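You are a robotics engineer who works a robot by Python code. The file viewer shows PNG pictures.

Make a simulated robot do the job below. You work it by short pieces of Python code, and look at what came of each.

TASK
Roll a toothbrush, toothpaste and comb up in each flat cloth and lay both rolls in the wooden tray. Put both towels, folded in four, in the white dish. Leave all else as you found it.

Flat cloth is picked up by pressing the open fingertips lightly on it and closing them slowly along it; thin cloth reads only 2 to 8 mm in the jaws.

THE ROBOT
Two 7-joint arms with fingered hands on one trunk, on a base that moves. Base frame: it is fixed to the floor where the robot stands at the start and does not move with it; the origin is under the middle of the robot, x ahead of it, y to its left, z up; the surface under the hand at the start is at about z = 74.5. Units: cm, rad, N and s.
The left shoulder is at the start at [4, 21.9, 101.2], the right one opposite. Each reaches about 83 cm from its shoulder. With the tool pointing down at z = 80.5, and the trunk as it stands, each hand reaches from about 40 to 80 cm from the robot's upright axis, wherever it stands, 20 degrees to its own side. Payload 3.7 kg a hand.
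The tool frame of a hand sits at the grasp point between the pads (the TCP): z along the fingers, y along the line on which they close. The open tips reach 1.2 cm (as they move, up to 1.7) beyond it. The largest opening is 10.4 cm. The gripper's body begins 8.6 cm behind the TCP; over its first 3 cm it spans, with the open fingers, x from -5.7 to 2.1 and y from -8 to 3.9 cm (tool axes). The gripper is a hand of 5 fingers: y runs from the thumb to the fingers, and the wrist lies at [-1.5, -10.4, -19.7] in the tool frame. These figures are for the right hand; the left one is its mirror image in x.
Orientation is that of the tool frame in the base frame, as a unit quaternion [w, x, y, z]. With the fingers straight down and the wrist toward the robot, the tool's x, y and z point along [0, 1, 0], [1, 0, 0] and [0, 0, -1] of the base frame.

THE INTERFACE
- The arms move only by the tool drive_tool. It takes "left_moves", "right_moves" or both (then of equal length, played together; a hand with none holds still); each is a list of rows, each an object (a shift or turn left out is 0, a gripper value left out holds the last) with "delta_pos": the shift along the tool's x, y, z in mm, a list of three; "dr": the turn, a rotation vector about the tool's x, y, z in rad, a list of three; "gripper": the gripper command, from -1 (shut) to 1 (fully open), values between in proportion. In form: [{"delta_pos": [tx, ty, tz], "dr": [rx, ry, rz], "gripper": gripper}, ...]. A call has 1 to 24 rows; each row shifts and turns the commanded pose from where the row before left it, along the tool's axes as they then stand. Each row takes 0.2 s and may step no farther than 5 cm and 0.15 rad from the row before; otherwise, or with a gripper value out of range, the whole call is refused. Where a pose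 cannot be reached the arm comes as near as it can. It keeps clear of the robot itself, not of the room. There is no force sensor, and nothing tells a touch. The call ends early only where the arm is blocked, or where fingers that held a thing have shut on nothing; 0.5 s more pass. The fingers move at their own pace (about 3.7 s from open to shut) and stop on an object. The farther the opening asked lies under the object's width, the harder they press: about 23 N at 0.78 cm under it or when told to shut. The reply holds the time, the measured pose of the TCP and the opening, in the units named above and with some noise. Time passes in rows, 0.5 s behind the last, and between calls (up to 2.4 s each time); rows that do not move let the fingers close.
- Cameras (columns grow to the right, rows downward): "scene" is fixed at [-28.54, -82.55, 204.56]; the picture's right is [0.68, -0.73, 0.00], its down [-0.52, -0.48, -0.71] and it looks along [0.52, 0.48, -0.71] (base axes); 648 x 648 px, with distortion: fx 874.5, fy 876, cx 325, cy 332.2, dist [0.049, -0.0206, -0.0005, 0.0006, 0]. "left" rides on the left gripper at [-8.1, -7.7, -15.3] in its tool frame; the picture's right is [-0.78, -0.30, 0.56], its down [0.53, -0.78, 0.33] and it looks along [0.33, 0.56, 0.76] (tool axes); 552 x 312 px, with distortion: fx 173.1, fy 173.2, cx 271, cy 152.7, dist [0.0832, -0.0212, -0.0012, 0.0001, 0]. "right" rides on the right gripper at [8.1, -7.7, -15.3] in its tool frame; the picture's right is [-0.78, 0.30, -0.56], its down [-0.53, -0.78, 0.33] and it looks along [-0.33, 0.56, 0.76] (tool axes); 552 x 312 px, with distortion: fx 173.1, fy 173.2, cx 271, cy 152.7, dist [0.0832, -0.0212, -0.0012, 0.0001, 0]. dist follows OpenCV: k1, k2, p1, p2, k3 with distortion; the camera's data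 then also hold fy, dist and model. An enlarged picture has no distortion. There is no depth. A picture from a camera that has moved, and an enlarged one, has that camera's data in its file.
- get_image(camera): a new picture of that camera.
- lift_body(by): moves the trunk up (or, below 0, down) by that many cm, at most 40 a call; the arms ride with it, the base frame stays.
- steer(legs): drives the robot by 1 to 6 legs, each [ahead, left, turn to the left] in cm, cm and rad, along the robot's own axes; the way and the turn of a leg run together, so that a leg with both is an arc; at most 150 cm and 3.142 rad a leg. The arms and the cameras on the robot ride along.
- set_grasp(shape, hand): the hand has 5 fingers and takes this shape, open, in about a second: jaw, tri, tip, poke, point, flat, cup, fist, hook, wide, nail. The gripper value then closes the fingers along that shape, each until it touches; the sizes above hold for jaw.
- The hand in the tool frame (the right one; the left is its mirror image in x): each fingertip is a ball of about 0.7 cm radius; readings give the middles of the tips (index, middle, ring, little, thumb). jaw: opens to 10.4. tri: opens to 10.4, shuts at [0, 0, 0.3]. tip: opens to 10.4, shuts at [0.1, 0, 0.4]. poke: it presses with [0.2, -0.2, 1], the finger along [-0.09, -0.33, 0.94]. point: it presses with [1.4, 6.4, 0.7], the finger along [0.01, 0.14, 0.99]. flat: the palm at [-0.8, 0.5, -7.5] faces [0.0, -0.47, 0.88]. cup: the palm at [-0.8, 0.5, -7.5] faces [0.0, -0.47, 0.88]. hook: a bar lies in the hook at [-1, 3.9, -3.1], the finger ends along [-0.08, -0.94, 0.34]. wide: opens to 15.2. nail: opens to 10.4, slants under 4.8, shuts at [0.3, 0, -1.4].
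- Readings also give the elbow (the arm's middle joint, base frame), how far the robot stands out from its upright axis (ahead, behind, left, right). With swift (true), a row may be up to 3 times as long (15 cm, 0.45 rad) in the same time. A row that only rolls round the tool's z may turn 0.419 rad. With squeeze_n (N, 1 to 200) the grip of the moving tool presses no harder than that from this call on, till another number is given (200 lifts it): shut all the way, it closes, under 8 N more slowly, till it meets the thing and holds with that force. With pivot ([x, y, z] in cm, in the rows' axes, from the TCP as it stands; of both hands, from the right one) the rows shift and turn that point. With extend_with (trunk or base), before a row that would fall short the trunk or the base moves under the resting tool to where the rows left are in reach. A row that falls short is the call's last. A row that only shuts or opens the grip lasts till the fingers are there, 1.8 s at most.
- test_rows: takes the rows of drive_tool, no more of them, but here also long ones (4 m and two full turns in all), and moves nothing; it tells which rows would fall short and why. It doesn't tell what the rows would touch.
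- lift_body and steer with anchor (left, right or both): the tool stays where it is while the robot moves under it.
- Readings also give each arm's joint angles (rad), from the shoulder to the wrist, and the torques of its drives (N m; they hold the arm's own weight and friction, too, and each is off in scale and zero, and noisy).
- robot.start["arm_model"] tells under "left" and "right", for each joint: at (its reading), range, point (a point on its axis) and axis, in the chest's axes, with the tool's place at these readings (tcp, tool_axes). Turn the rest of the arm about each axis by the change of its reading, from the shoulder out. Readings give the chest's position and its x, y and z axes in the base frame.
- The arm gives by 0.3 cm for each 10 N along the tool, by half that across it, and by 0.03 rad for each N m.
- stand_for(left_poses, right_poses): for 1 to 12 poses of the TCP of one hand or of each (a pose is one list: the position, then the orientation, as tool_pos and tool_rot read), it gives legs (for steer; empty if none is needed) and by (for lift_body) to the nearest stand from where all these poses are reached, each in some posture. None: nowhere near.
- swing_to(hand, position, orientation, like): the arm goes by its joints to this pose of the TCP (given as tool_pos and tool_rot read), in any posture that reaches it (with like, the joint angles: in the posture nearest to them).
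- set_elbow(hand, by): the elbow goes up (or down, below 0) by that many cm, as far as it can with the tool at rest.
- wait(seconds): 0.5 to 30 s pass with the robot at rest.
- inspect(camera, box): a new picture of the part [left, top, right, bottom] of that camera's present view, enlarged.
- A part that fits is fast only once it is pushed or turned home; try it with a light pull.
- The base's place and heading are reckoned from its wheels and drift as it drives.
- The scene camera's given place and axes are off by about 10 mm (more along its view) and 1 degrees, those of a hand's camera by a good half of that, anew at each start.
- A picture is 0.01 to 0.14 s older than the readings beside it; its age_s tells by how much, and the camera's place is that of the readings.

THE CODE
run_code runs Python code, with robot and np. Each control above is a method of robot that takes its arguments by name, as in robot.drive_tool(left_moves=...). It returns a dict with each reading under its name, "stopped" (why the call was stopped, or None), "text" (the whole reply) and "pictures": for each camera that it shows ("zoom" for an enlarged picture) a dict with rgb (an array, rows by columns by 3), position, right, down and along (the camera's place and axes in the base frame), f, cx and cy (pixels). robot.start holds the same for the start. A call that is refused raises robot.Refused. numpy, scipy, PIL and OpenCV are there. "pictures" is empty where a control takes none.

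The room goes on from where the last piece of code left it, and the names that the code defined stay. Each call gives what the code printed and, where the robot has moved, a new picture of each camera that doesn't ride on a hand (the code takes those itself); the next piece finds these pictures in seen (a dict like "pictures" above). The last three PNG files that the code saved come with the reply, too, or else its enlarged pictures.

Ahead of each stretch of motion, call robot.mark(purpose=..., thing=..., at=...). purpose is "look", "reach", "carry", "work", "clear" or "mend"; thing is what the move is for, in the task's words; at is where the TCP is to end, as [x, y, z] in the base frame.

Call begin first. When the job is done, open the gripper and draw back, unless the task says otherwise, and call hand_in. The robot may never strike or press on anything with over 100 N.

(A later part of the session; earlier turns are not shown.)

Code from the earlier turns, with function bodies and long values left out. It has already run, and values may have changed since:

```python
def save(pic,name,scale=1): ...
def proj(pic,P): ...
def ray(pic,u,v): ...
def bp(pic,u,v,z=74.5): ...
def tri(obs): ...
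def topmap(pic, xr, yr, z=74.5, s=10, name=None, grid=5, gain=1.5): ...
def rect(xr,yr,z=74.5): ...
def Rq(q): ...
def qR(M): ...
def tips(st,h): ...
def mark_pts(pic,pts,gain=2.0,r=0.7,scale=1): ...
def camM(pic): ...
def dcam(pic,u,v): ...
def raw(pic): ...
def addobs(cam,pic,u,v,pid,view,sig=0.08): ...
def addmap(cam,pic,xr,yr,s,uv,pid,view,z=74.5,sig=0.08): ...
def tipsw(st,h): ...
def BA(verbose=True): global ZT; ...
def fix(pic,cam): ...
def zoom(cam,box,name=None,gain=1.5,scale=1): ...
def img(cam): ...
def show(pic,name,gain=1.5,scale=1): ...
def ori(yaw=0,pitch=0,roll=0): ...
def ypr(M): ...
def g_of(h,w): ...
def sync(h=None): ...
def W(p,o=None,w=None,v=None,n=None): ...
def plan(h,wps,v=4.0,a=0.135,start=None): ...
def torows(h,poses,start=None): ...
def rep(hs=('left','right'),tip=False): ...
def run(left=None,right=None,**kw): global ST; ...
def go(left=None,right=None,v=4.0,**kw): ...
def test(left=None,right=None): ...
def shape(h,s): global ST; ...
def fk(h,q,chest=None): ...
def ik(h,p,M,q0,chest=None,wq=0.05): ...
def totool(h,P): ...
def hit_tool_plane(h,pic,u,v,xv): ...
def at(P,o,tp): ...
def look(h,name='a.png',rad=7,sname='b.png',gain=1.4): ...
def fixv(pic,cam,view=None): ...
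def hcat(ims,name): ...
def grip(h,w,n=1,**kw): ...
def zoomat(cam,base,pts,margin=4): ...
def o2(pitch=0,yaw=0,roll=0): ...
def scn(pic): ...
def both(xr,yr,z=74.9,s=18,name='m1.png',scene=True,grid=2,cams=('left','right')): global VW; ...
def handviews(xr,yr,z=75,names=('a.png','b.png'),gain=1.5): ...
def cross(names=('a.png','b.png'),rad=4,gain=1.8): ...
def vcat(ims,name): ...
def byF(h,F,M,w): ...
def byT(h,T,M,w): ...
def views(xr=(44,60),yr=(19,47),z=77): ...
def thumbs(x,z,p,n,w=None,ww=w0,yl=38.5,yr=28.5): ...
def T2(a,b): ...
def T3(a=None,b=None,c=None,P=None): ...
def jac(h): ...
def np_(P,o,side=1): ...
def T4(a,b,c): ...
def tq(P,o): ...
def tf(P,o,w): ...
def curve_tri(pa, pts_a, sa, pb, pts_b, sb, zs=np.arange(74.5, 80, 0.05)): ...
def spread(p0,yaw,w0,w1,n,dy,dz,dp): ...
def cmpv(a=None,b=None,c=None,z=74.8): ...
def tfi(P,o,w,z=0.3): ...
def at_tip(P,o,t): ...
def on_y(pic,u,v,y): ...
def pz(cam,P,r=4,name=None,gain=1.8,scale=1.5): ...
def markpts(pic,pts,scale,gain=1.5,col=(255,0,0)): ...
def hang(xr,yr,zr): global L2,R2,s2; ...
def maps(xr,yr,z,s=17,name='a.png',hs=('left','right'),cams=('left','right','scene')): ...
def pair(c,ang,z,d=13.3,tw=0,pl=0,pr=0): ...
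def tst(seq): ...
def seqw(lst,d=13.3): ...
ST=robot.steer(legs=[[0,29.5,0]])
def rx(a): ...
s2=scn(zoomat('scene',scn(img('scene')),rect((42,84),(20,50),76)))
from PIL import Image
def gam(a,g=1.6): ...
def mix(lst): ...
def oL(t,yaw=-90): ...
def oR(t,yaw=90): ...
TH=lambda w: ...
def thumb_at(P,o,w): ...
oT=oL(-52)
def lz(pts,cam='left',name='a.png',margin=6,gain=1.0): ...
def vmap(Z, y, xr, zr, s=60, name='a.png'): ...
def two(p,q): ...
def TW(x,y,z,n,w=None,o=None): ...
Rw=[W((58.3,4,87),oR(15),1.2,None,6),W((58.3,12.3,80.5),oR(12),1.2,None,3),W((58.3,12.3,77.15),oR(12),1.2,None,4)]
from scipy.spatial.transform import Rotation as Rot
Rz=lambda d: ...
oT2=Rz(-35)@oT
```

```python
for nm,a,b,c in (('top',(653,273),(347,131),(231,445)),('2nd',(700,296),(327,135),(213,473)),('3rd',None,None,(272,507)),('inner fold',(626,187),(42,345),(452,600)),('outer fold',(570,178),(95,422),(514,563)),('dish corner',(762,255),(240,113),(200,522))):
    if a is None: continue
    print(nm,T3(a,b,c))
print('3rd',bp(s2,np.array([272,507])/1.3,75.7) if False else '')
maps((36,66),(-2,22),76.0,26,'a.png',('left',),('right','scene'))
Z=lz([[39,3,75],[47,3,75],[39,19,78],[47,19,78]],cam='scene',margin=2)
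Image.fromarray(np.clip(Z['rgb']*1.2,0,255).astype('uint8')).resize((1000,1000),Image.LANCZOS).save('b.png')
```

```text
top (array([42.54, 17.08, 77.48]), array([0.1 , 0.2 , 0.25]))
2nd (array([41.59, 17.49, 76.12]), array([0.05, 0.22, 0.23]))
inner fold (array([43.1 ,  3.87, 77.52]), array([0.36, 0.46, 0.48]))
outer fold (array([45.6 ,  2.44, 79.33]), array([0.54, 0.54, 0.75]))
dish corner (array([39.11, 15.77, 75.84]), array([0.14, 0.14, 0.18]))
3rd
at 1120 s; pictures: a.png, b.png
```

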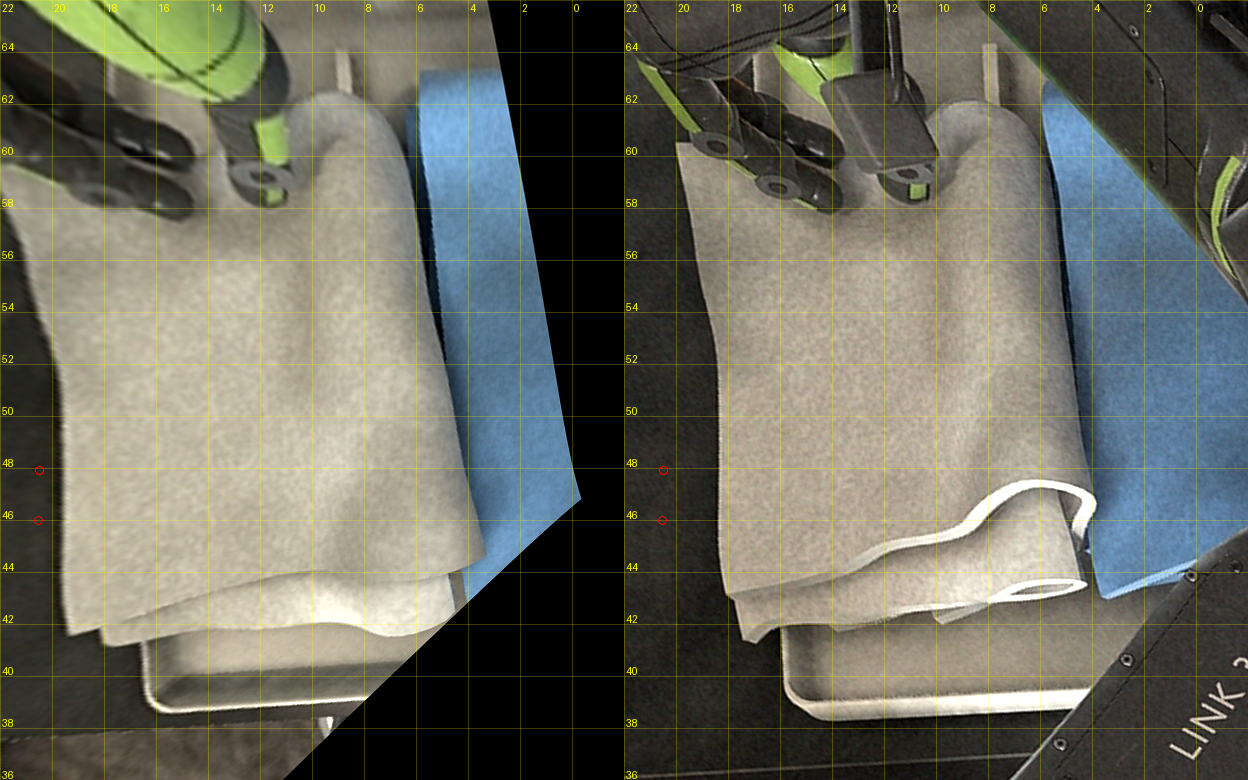

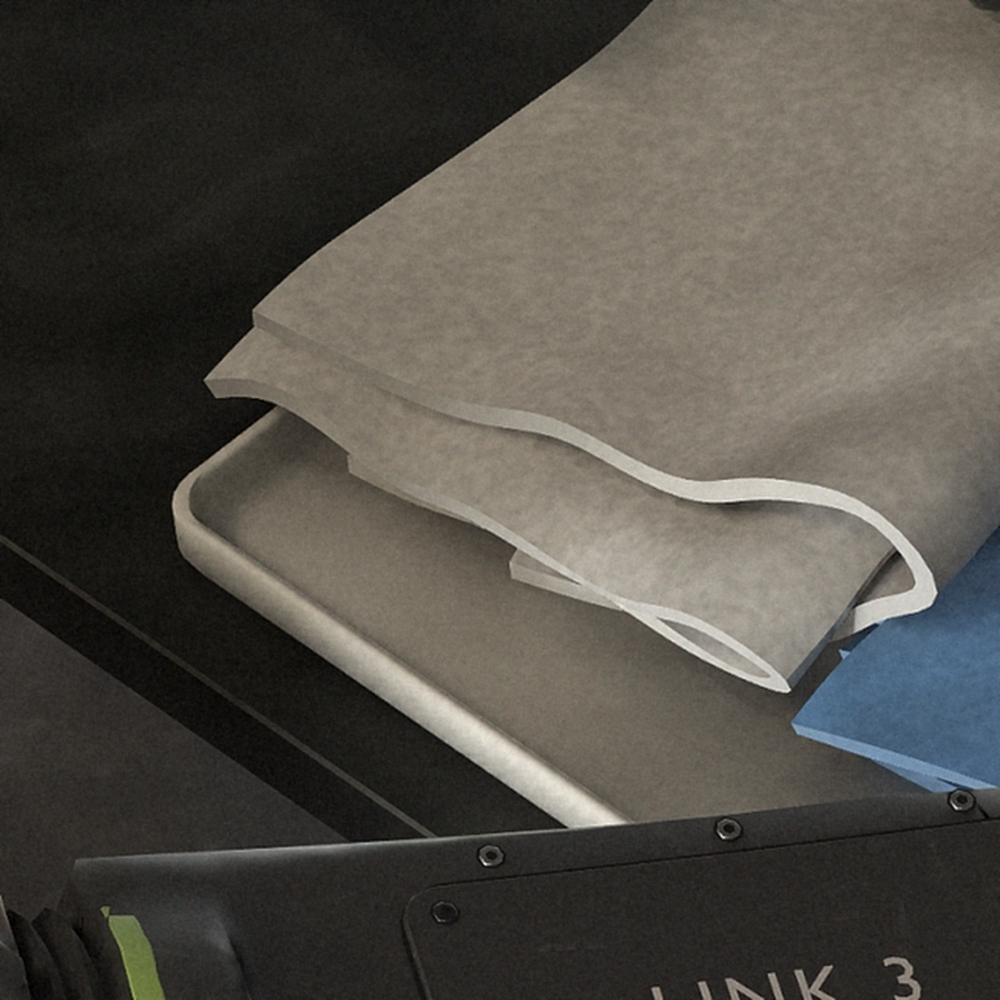

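```python
oU=oL(-47); wT=4
robot.mark(purpose='mend',thing='grey towel, upper half laid back square',at=list(thumb_at((51,15.5,77.5),oU,wT)))
r=go(left=[TW(52.3,22,78,3,o=oU),TW(52.3,20.3,76.1,3,o=oU)])
rep(('left',)); print(tips(ST,'left')[4])
Z=lz([[42,18,74.5],[58,18,74.5],[42,18,80],[58,18,80]],margin=2)
vmap(Z,17.7,(40,58),(73,81),60,'b.png')
hang((38,62),(8,24),(74,82))
Z=lz([[42,18,74.5],[58,18,74.5],[42,18,80],[58,18,80]],margin=2)
vmap(Z,17.7,(40,58),(73,81),60,'b.png')
```

```text
left pos [52.32 18.63 78.2 ] ypr [-90.2 -46.9   0.2] w 3.9 err [-0.03 -0.13 -0.13] elb [28.5, 55.19, 84.2]
   q [0.791, 0.677, -0.915, 1.489, 2.4, -0.986, -1.457] tq [15.19, 2.48, 6.15, 2.03, 0.95, 0.0, -0.07]
t 1122.7 stopped None
[52.368 20.342 75.886]
at 1123 s; pictures: scene, a.png, c.png, b.png
```

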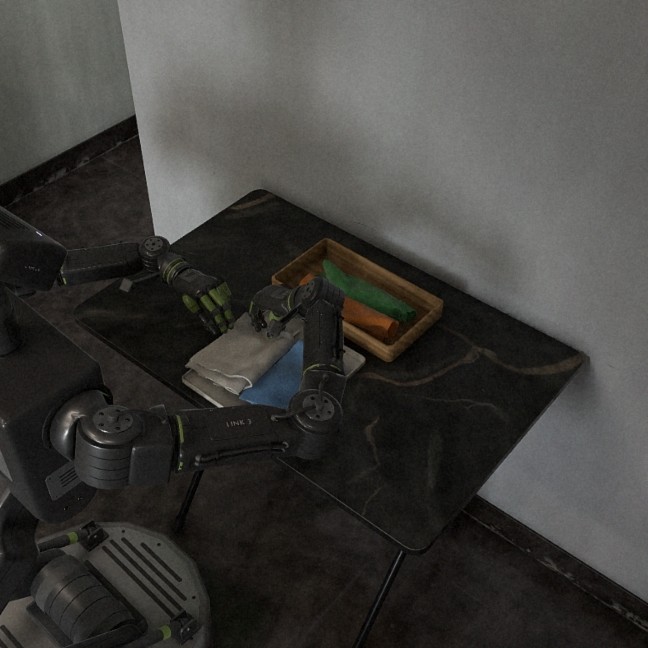

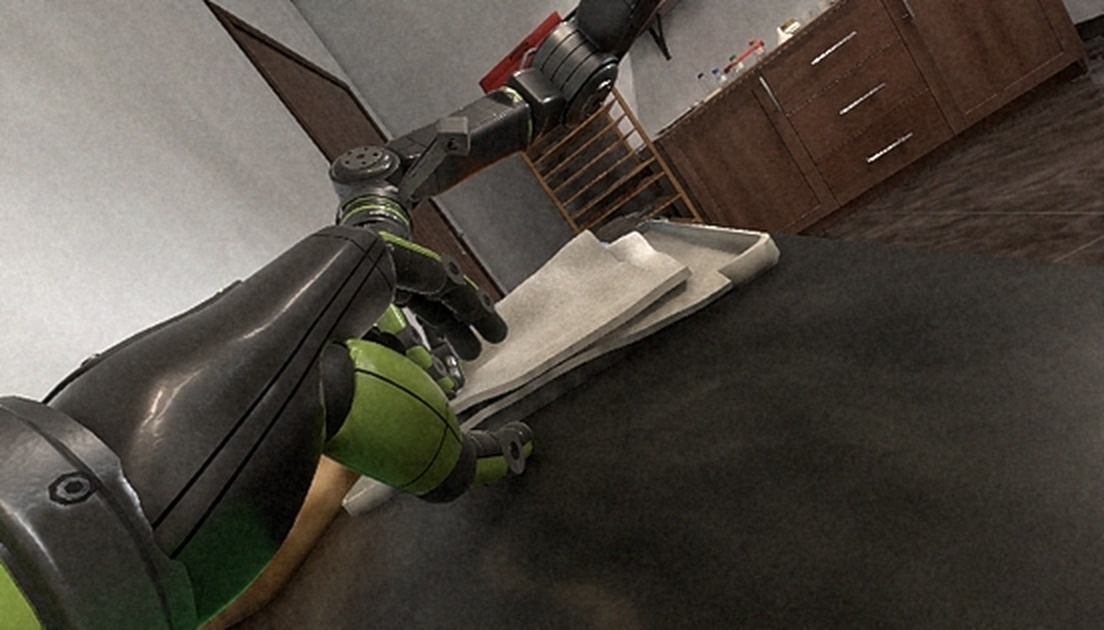

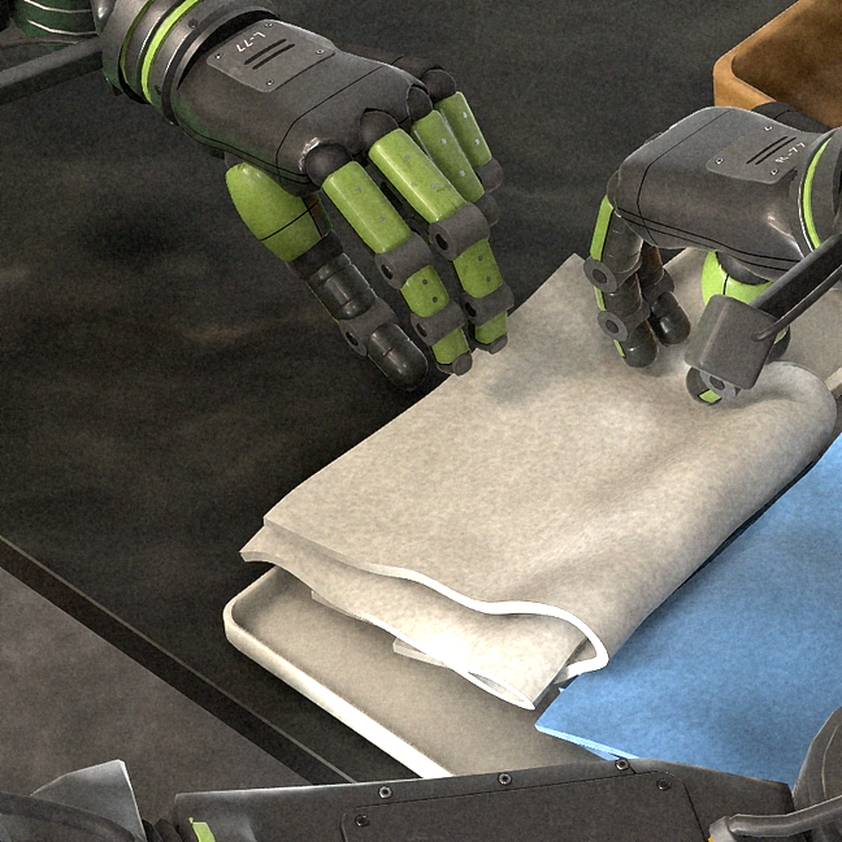

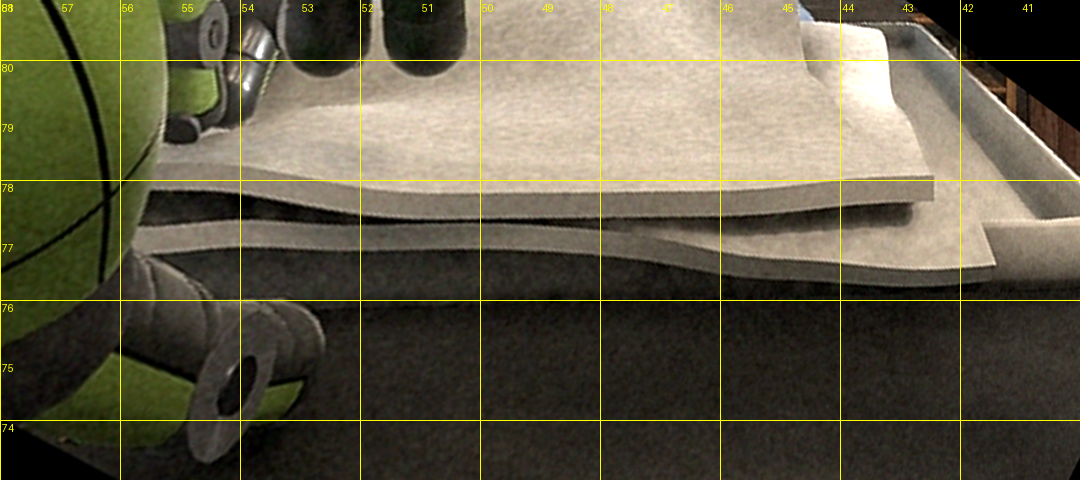

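```python
r=go(left=[TW(52.3,17.35,75.95,4,o=oU),TW(52.2,17.2,77.2,2,o=oU),TW(51.2,15.4,77.7,3,o=oU)])
rep(('left',)); print(tips(ST,'left')[4])
hang((38,62),(4,24),(74,82))
Z=lz([[42,17,74.5],[58,17,74.5],[42,17,81],[58,17,81]],margin=2)
vmap(Z,17,(40,58),(74,82),60,'b.png')
```

```text
left pos [51.23 13.68 79.85] ypr [-90.4 -46.8   0.3] w 3.92 err [-0.02 -0.18 -0.08] elb [29.89, 53.71, 84.2]
   q [0.833, 0.623, -0.974, 1.576, 2.335, -0.857, -1.356] tq [14.35, 1.94, 6.09, 2.48, 0.83, 0.24, -0.03]
t 1124.9 stopped None
[51.283 15.398 77.54 ]
at 1125 s; pictures: scene, a.png, c.png, b.png
```

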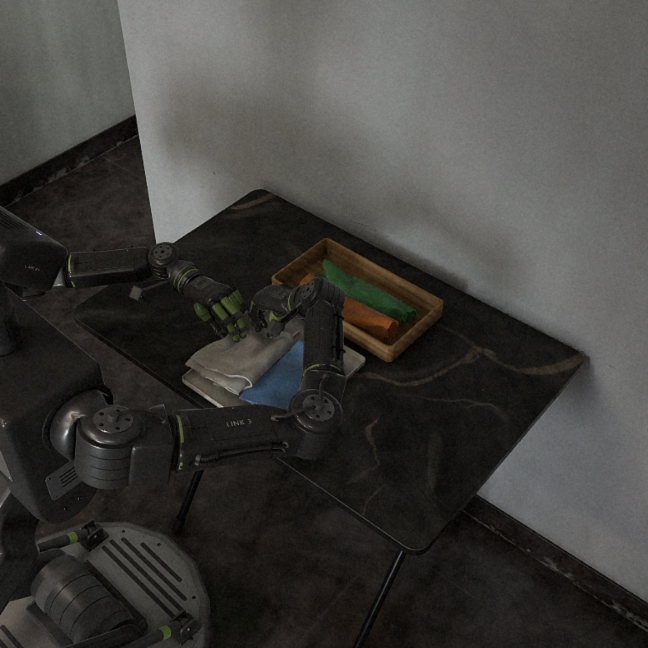

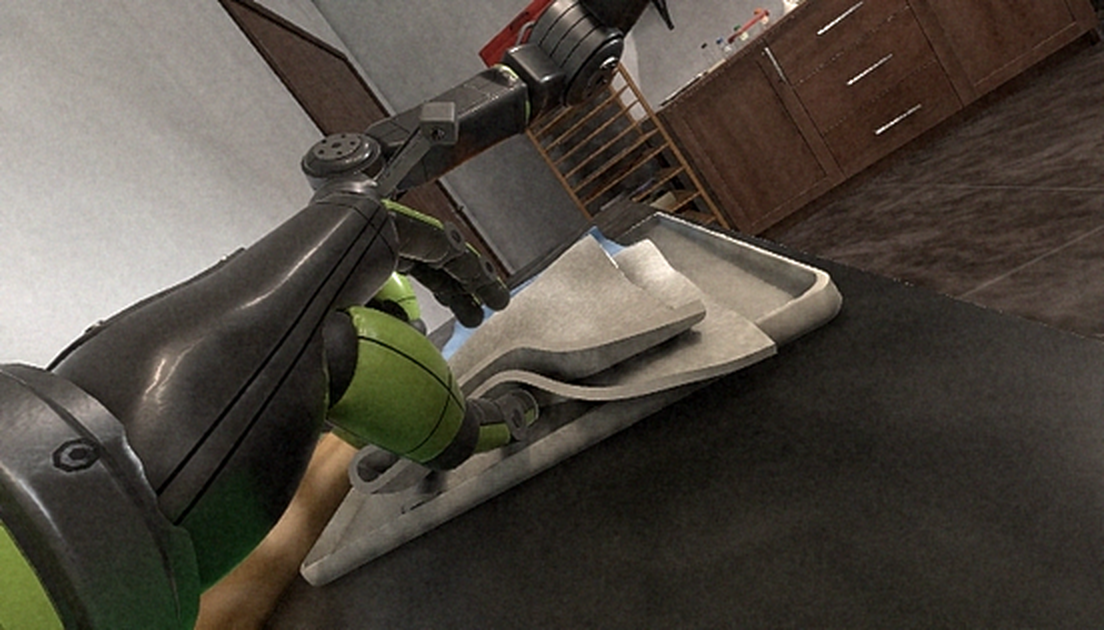

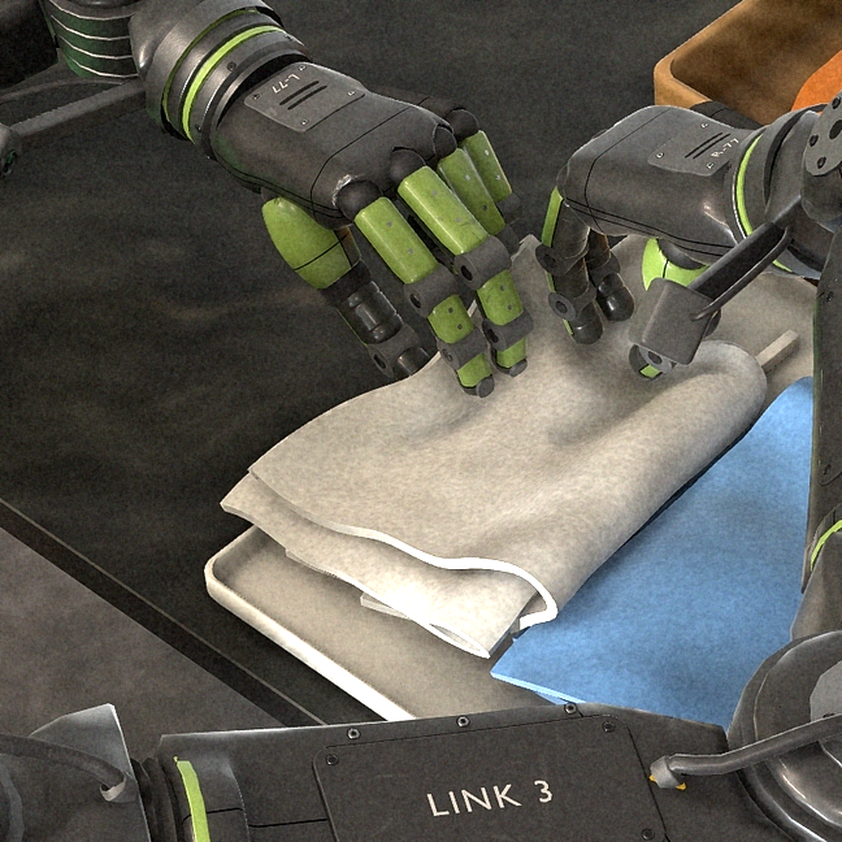

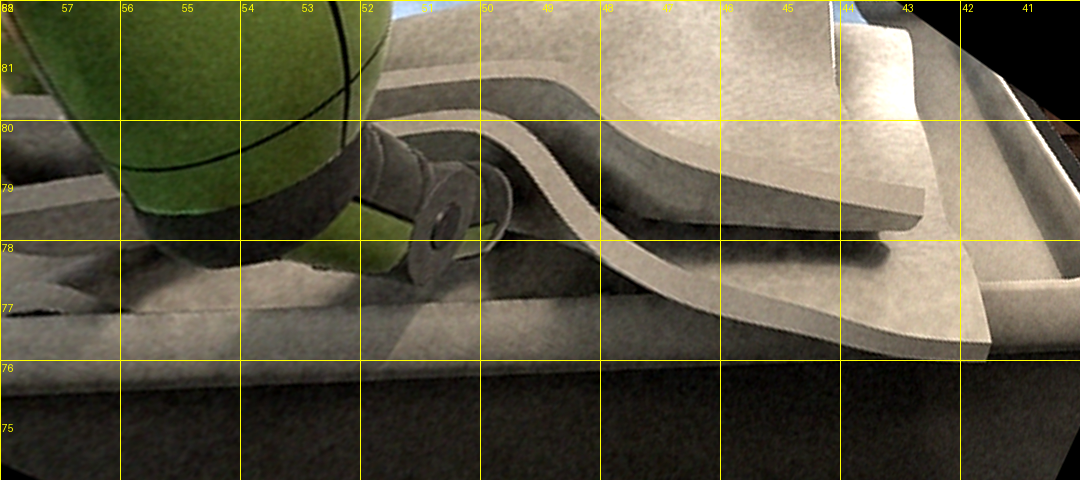

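```python
r=go(left=[TW(49.5,14.5,77.7,2,o=oU),TW(44.4,14.9,77.7,6,o=oU)])
rep(('left',)); print(tips(ST,'left')[4])
hang((38,62),(4,24),(74,82))
Z=lz([[39,17,74.5],[54,17,74.5],[39,17,81],[54,17,81]],margin=2)
vmap(Z,16.5,(38,54),(74,82),65,'b.png')
```

```text
left pos [44.44 13.25 79.9 ] ypr [-90.4 -46.8   0.3] w 3.92 err [-0.01 -0.11 -0.03] elb [26.71, 56.89, 84.1]
   q [0.745, 0.749, -1.009, 1.866, 2.283, -0.688, -1.285] tq [12.1, 2.26, 6.07, 1.93, 0.83, 0.22, -0.09]
t 1126.9 stopped None
[44.493 14.968 77.59 ]
at 1127 s; pictures: scene, a.png, c.png, b.png
```

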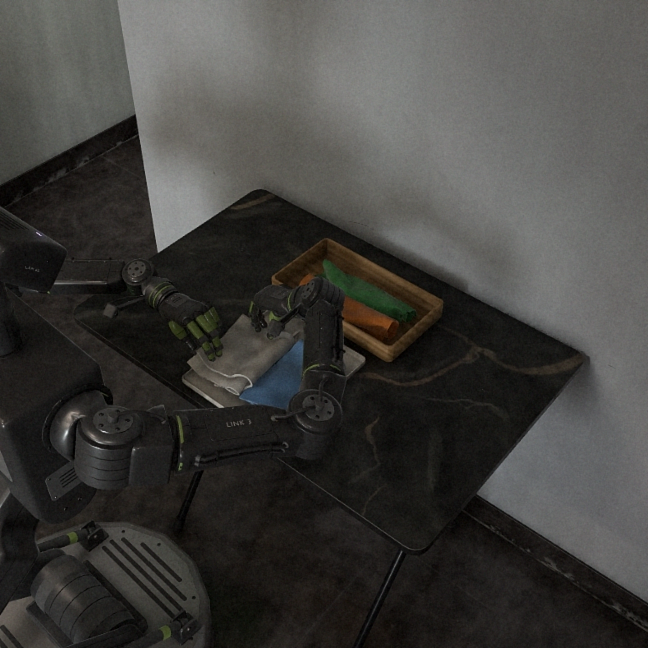

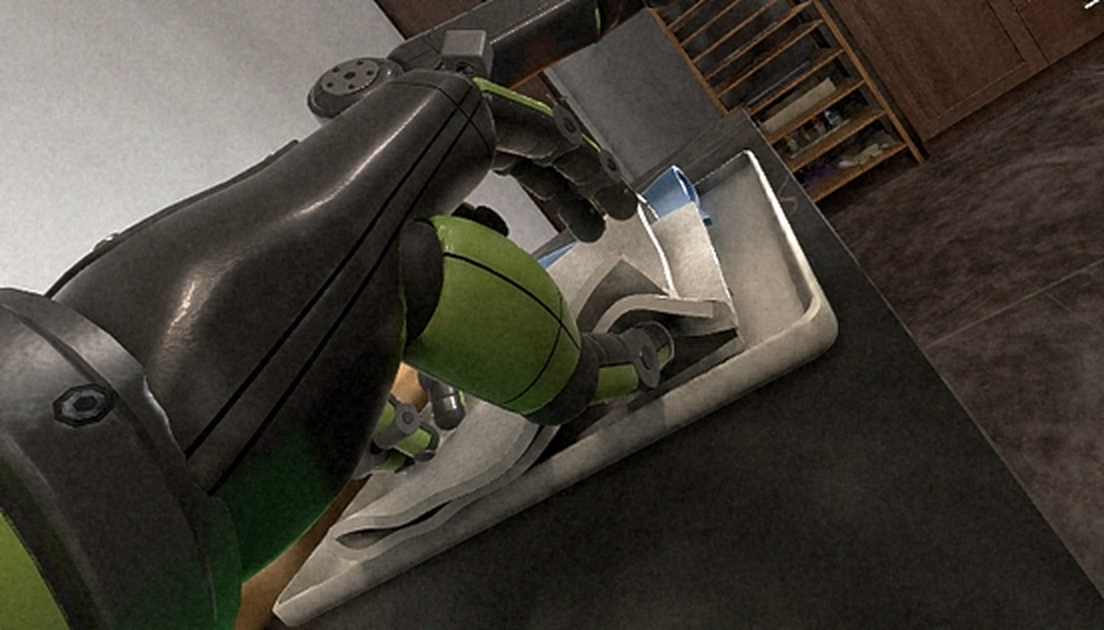

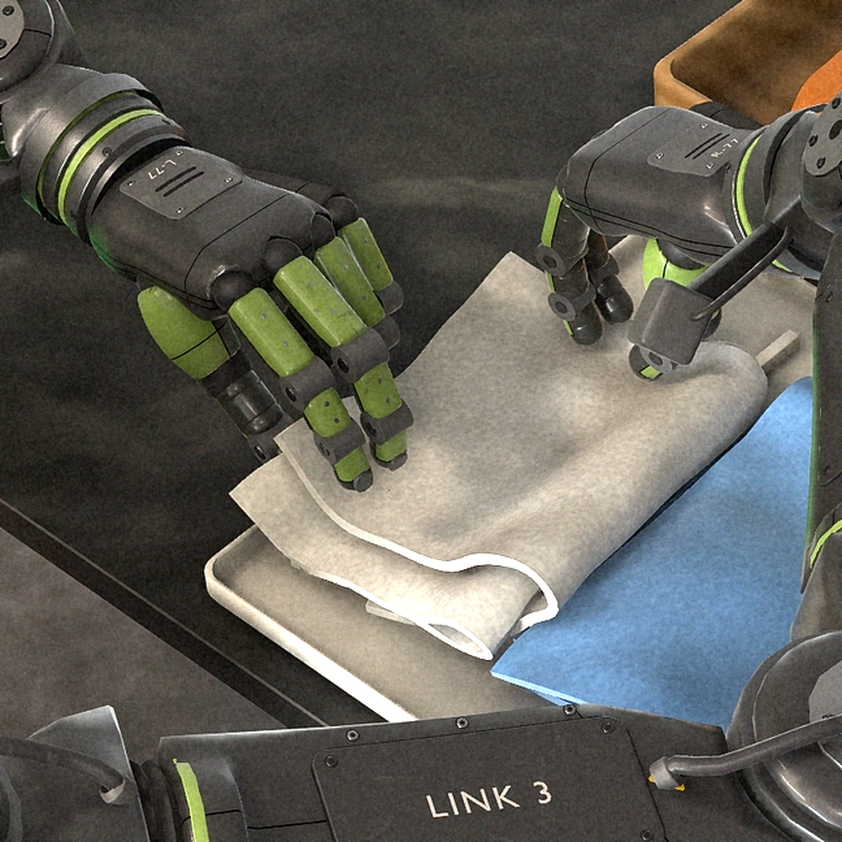

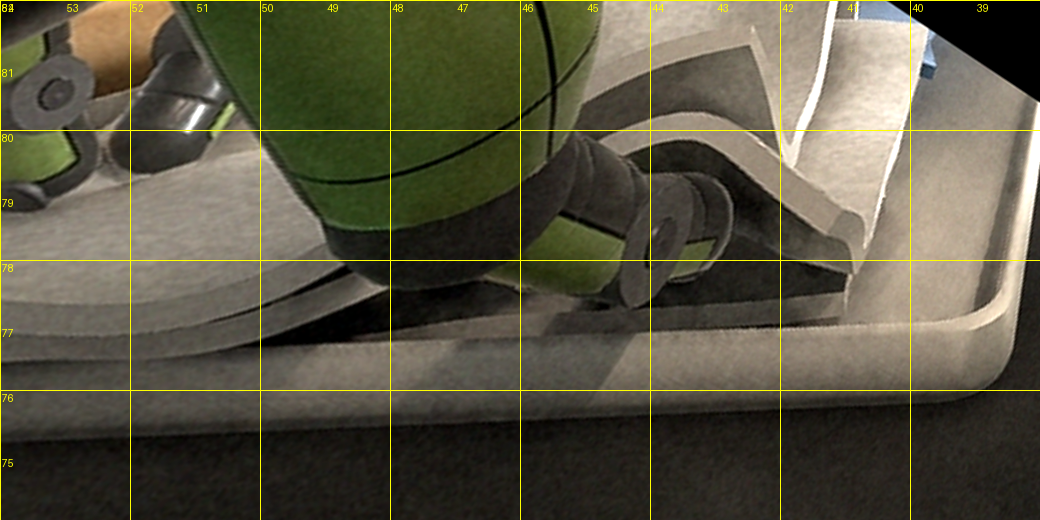

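```python
r=go(left=[TW(44.8,14.9,77.9,3,w=2.6,o=oU),TW(44.8,14.9,78.1,4,w=0,o=oU),TW(44.8,14.9,78.1,4,w=0,o=oU)],squeeze_n=7)
rep(('left',))
r=go(left=[TW(45.2,13.5,81.5,3,w=0,o=oU),TW(45.4,10.2,83,4,w=0,o=oL(-55))])
rep(('left',)); print(tips(ST,'left')[4])
hang((38,62),(0,22),(74,86))
```

```text
left pos [44.84 14.56 78.79] ypr [-90.4 -46.8   0.3] w 0.0 err [-0.01 -0.16 -0.08] elb [25.89, 57.2, 83.7]
   q [0.707, 0.759, -0.976, 1.833, 2.309, -0.735, -1.34] tq [12.78, 2.94, 6.14, 2.37, 0.77, 0.23, -0.02]
t 1129.8 stopped None
left pos [45.42 10.   83.69] ypr [-89.6 -54.7  -0.2] w 0.0 err [-0.03 -0.12 -0.12] elb [27.89, 54.2, 82.48]
   q [0.731, 0.642, -0.948, 1.836, 2.334, -0.661, -1.309] tq [13.16, 1.87, 5.74, 3.29, 0.8, 0.22, 0.03]
t 1132.1 stopped None
[45.377 10.302 82.556]
at 1132 s; pictures: scene, a.png, b.png, c.png
```

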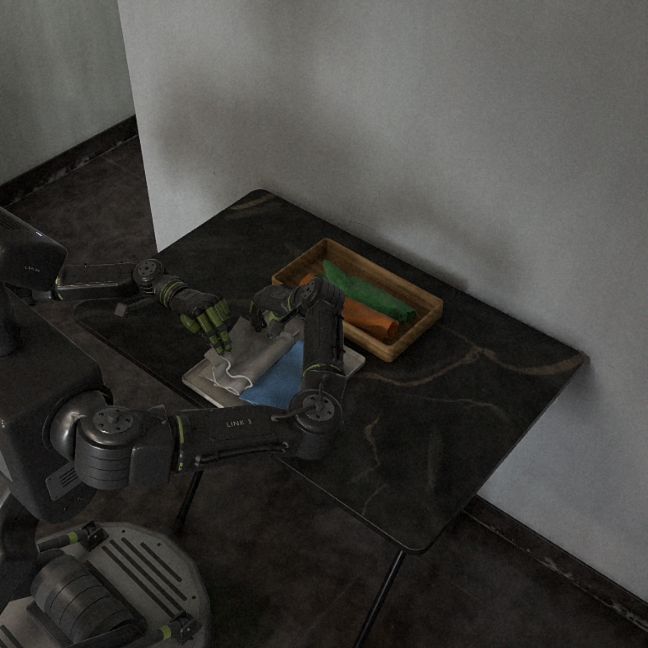

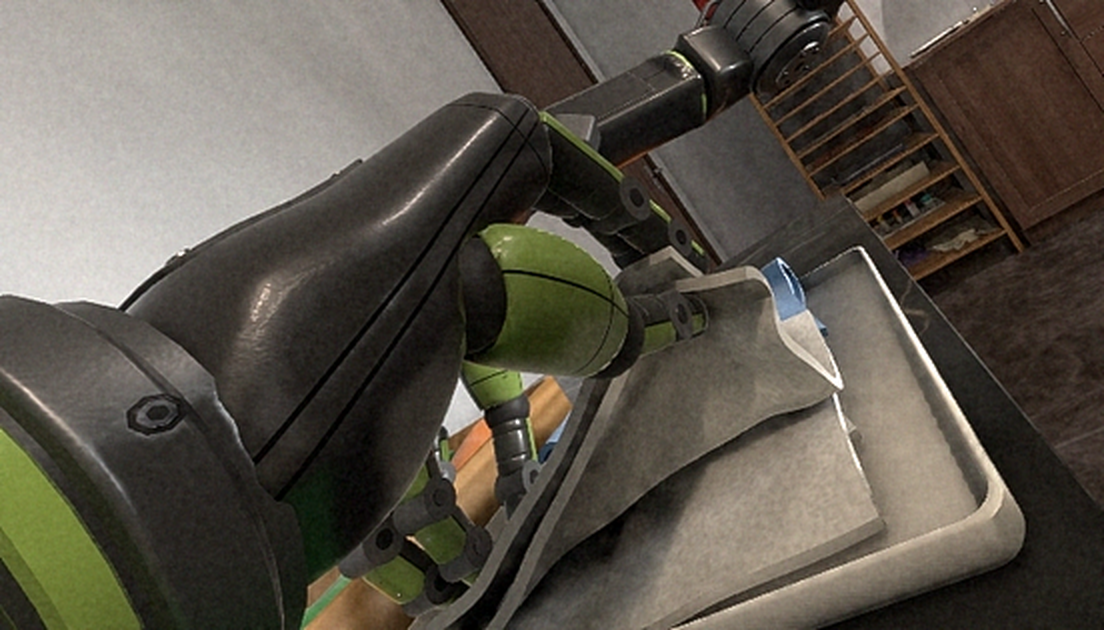

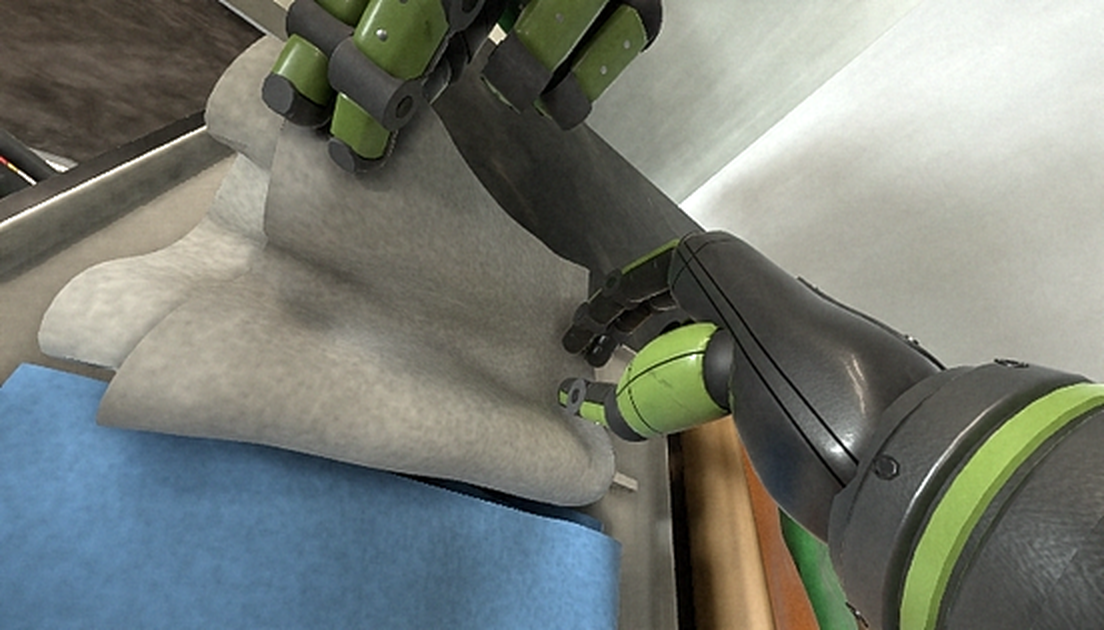

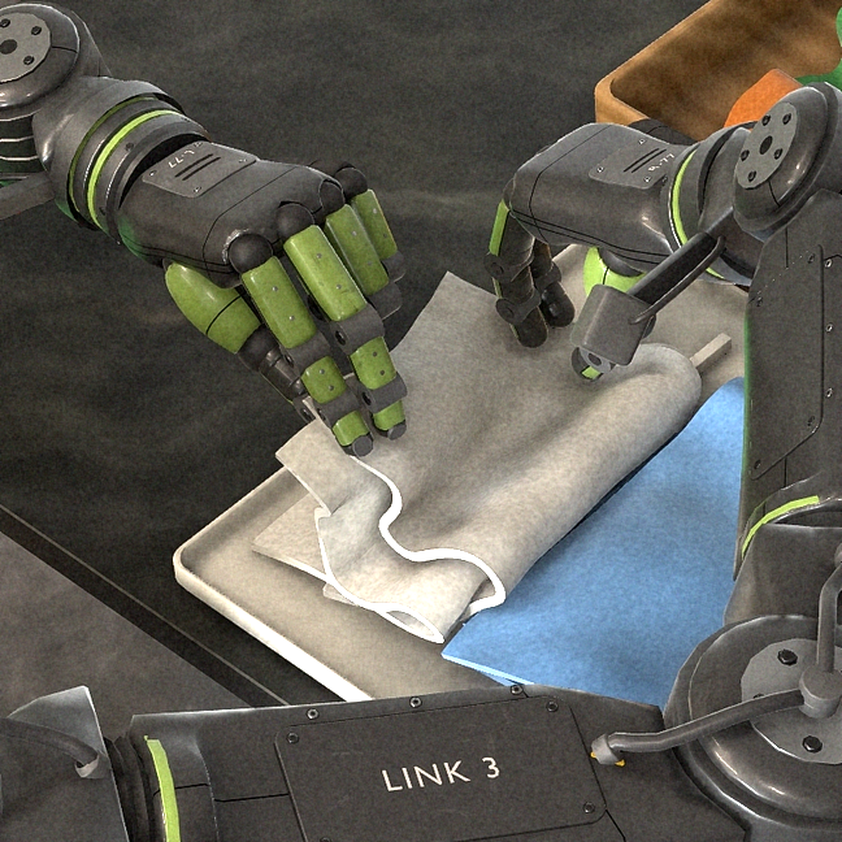

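```python
FI=lambda w: np.array([-0.08,(w/2+0.75),0.33])
def FW(x,y,z,n,w,o): return W(np.array([x,y,z])-o@FI(w),o,w,None,n)
oF=oR(-35); print(oF.round(2))
Lw=[TW(45,13.5,81.5,2,w=0,o=oU),TW(44.8,14.6,79.8,3,w=0,o=oU),TW(44.8,14.6,79.8,5,w=0,o=oU),TW(44.8,14.6,79.8,3,w=0,o=oU),TW(44.8,14.6,79.8,3,w=0,o=oU)]
Rw=[W((58.3,12.3,81),oR(12),1.2,None,2),W((58,16,84),oR(0),4,None,3),FW(57,22.5,79,5,4,oF),FW(56.5,20.5,76,3,4,oF),FW(56.5,17.5,76,3,4,oF)]
test(Lw,Rw)
print('far corner',T3(None,(588,267),(448,272)))
```

```text
[[-1.    0.    0.  ]
 [ 0.    0.82 -0.57]
 [-0.   -0.57 -0.82]]
every row is in reach
left fingertips at the last pose, as now bent (base frame): [[43.9, 13.5, 80.5], [45.5, 13.4, 80.5], [47.3, 19.4, 84.6], [48.5, 19.8, 84.9], [44.8, 14.7, 79.4]]
right fingertips at the last pose, as now bent (base frame): [[55.5, 16.1, 76.8], [57.3, 16.2, 76.8], [58.9, 17.9, 82.8], [60.1, 18.2, 83.5], [56.4, 14.0, 78.5]]
far corner (array([55.72, 16.23, 80.34]), array([0.02, 0.02]))
at 1132 s; pictures: scene
```

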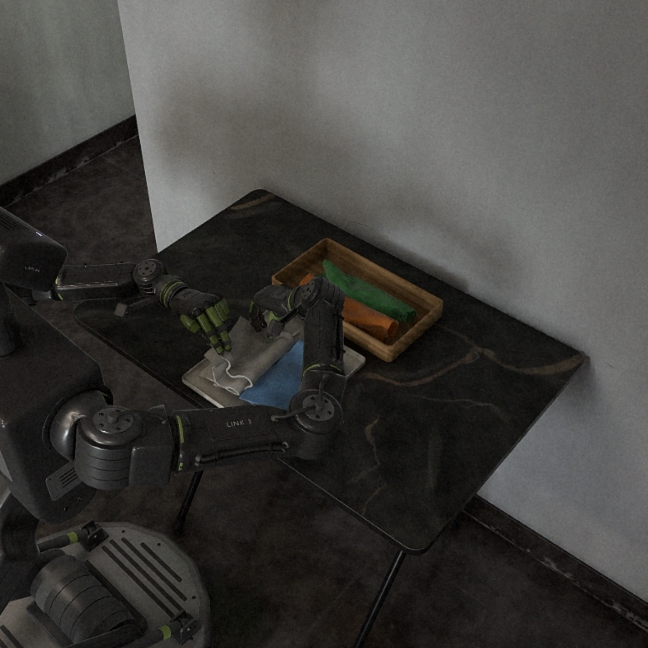

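```python
robot.mark(purpose='mend',thing='grey towel, second fold made anew',at=list(FW(56.5,21.5,76.3,3,4,oF)['p']))
Lw=[TW(45,13,82,2,w=0,o=oU),TW(44.8,14.6,79.8,3,w=0,o=oU),TW(44.8,14.6,79.8,5,w=0,o=oU),TW(44.8,14.6,79.8,3,w=0,o=oU)]
Rw=[W((58.3,12.3,81),oR(12),1.2,None,2),W((58,16,85),oR(0),3,None,3),FW(57,23,80.5,5,4,oF),FW(56.8,21.5,76.5,3,4,oF)]
r=go(left=Lw,right=Rw)
rep(); print(tips(ST,'right'))
hang((38,62),(4,25),(74,84))
```

```text
left pos [44.85 14.18 80.48] ypr [-90.4 -47.1   0.3] w 0.0 err [ 0.   -0.24 -0.09] elb [26.52, 57.22, 84.2]
   q [0.744, 0.761, -0.979, 1.862, 2.293, -0.717, -1.279] tq [13.2, 2.59, 5.75, 1.79, 0.65, 0.4, -0.01]
right pos [56.75 19.24 78.41] ypr [90.2 35.  -0. ] w 3.73 err [ 0.03 -0.2   0.06] elb [40.92, -1.89, 102.6]
   q [1.623, -0.108, -1.696, 0.908, 1.71, -1.468, -0.562] tq [24.35, -0.64, 4.74, -0.36, 0.08, 0.08, 0.15]
t 1136.0 stopped None
[[55.793 21.168 76.567]
 [57.673 21.2   76.515]
 [59.255 21.861 83.372]
 [60.433 22.127 83.972]
 [56.78  16.792 79.796]]
at 1136 s; pictures: scene, a.png, b.png, c.png
```

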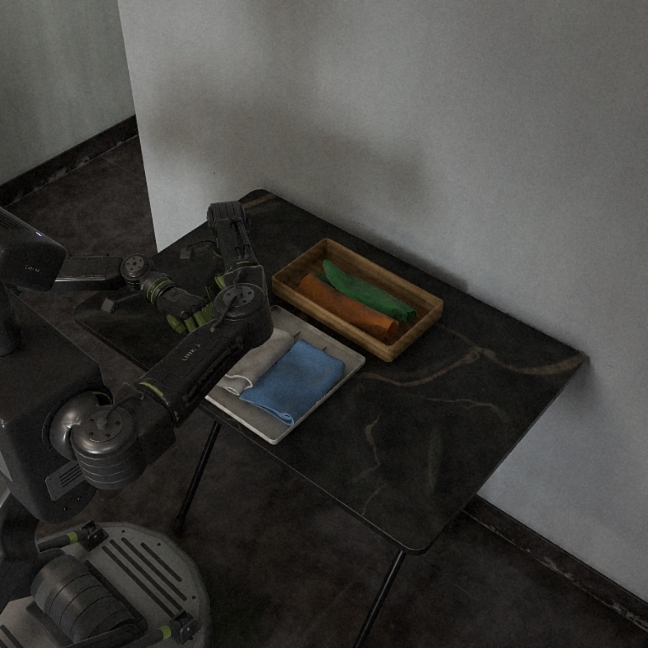

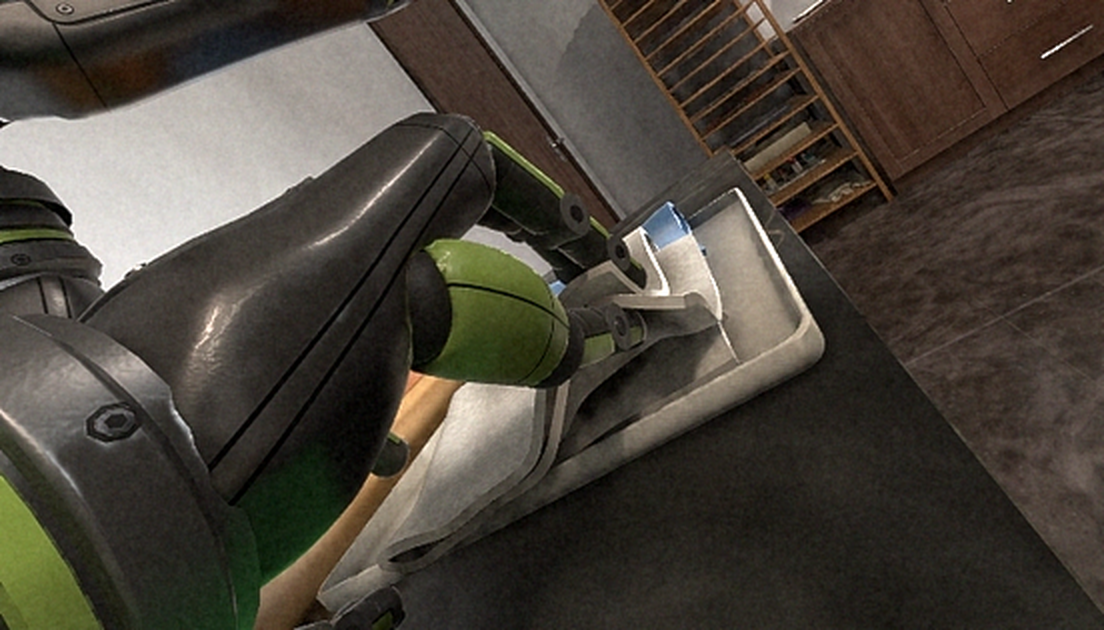

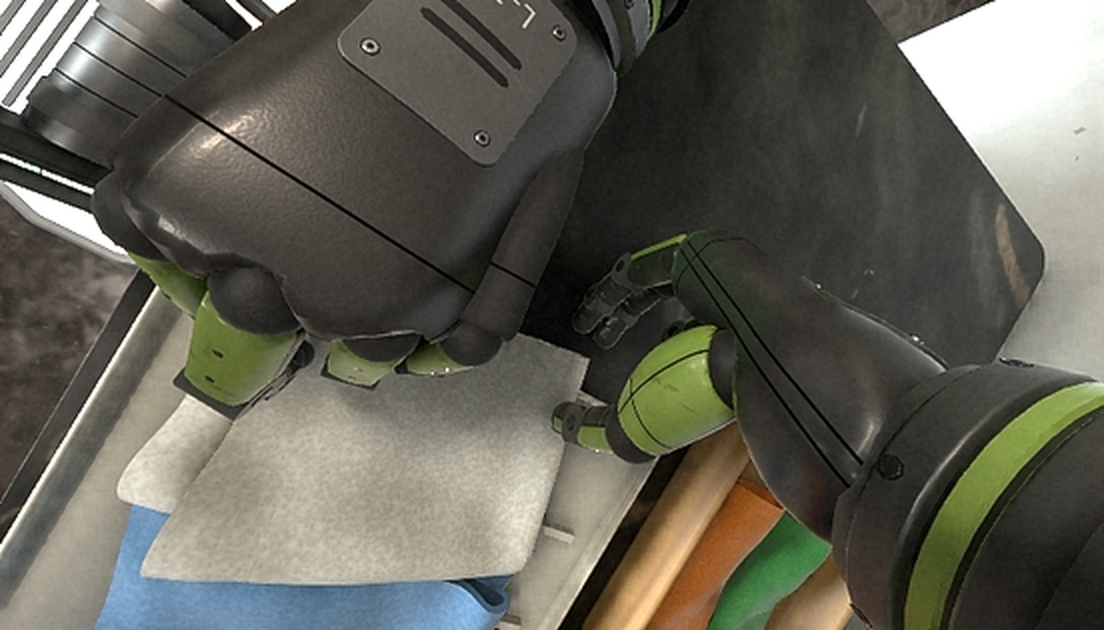

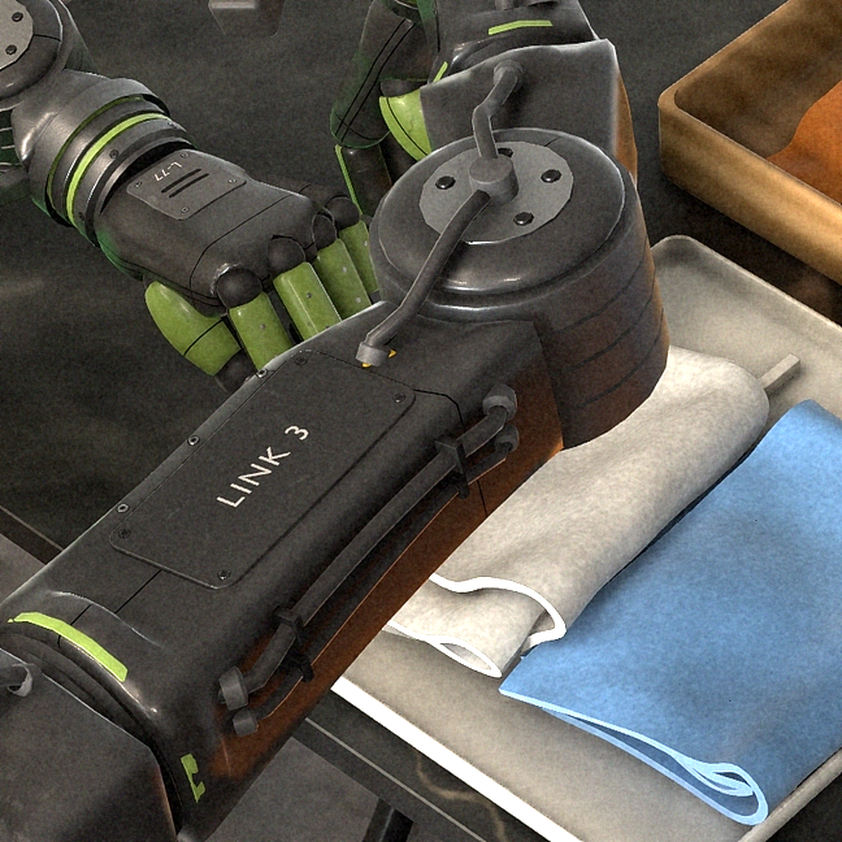

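```python
rep()
hang((38,62),(4,25),(74,84))
print('far corner',T3((384,562),(588,357),None))
maps((48,64),(10,26),76.9,36,'a.png',('right',),('left','right'))
Z=lz([[48,18,74.5],[62,18,74.5],[48,18,81],[62,18,81]],margin=2)
vmap(Z,18,(46,63),(73,81),62,'b.png')
```

```text
left pos [44.85 14.18 80.48] ypr [-90.4 -47.1   0.3] w 0.0 err [ 0.   -0.24 -0.09] elb [26.52, 57.22, 84.2]
   q [0.744, 0.761, -0.979, 1.862, 2.293, -0.717, -1.279] tq [13.2, 2.59, 5.75, 1.79, 0.65, 0.4, -0.01]
right pos [56.75 19.24 78.41] ypr [90.2 35.  -0. ] w 3.73 err [ 0.03 -0.2   0.06] elb [40.92, -1.89, 102.6]
   q [1.623, -0.108, -1.696, 0.908, 1.71, -1.468, -0.562] tq [24.35, -0.64, 4.74, -0.36, 0.08, 0.08, 0.15]
t 1136.0 stopped None
far corner (array([56.6 , 19.73, 77.96]), array([0.25, 0.25]))
at 1136 s; pictures: c.png, a.png, b.png
```

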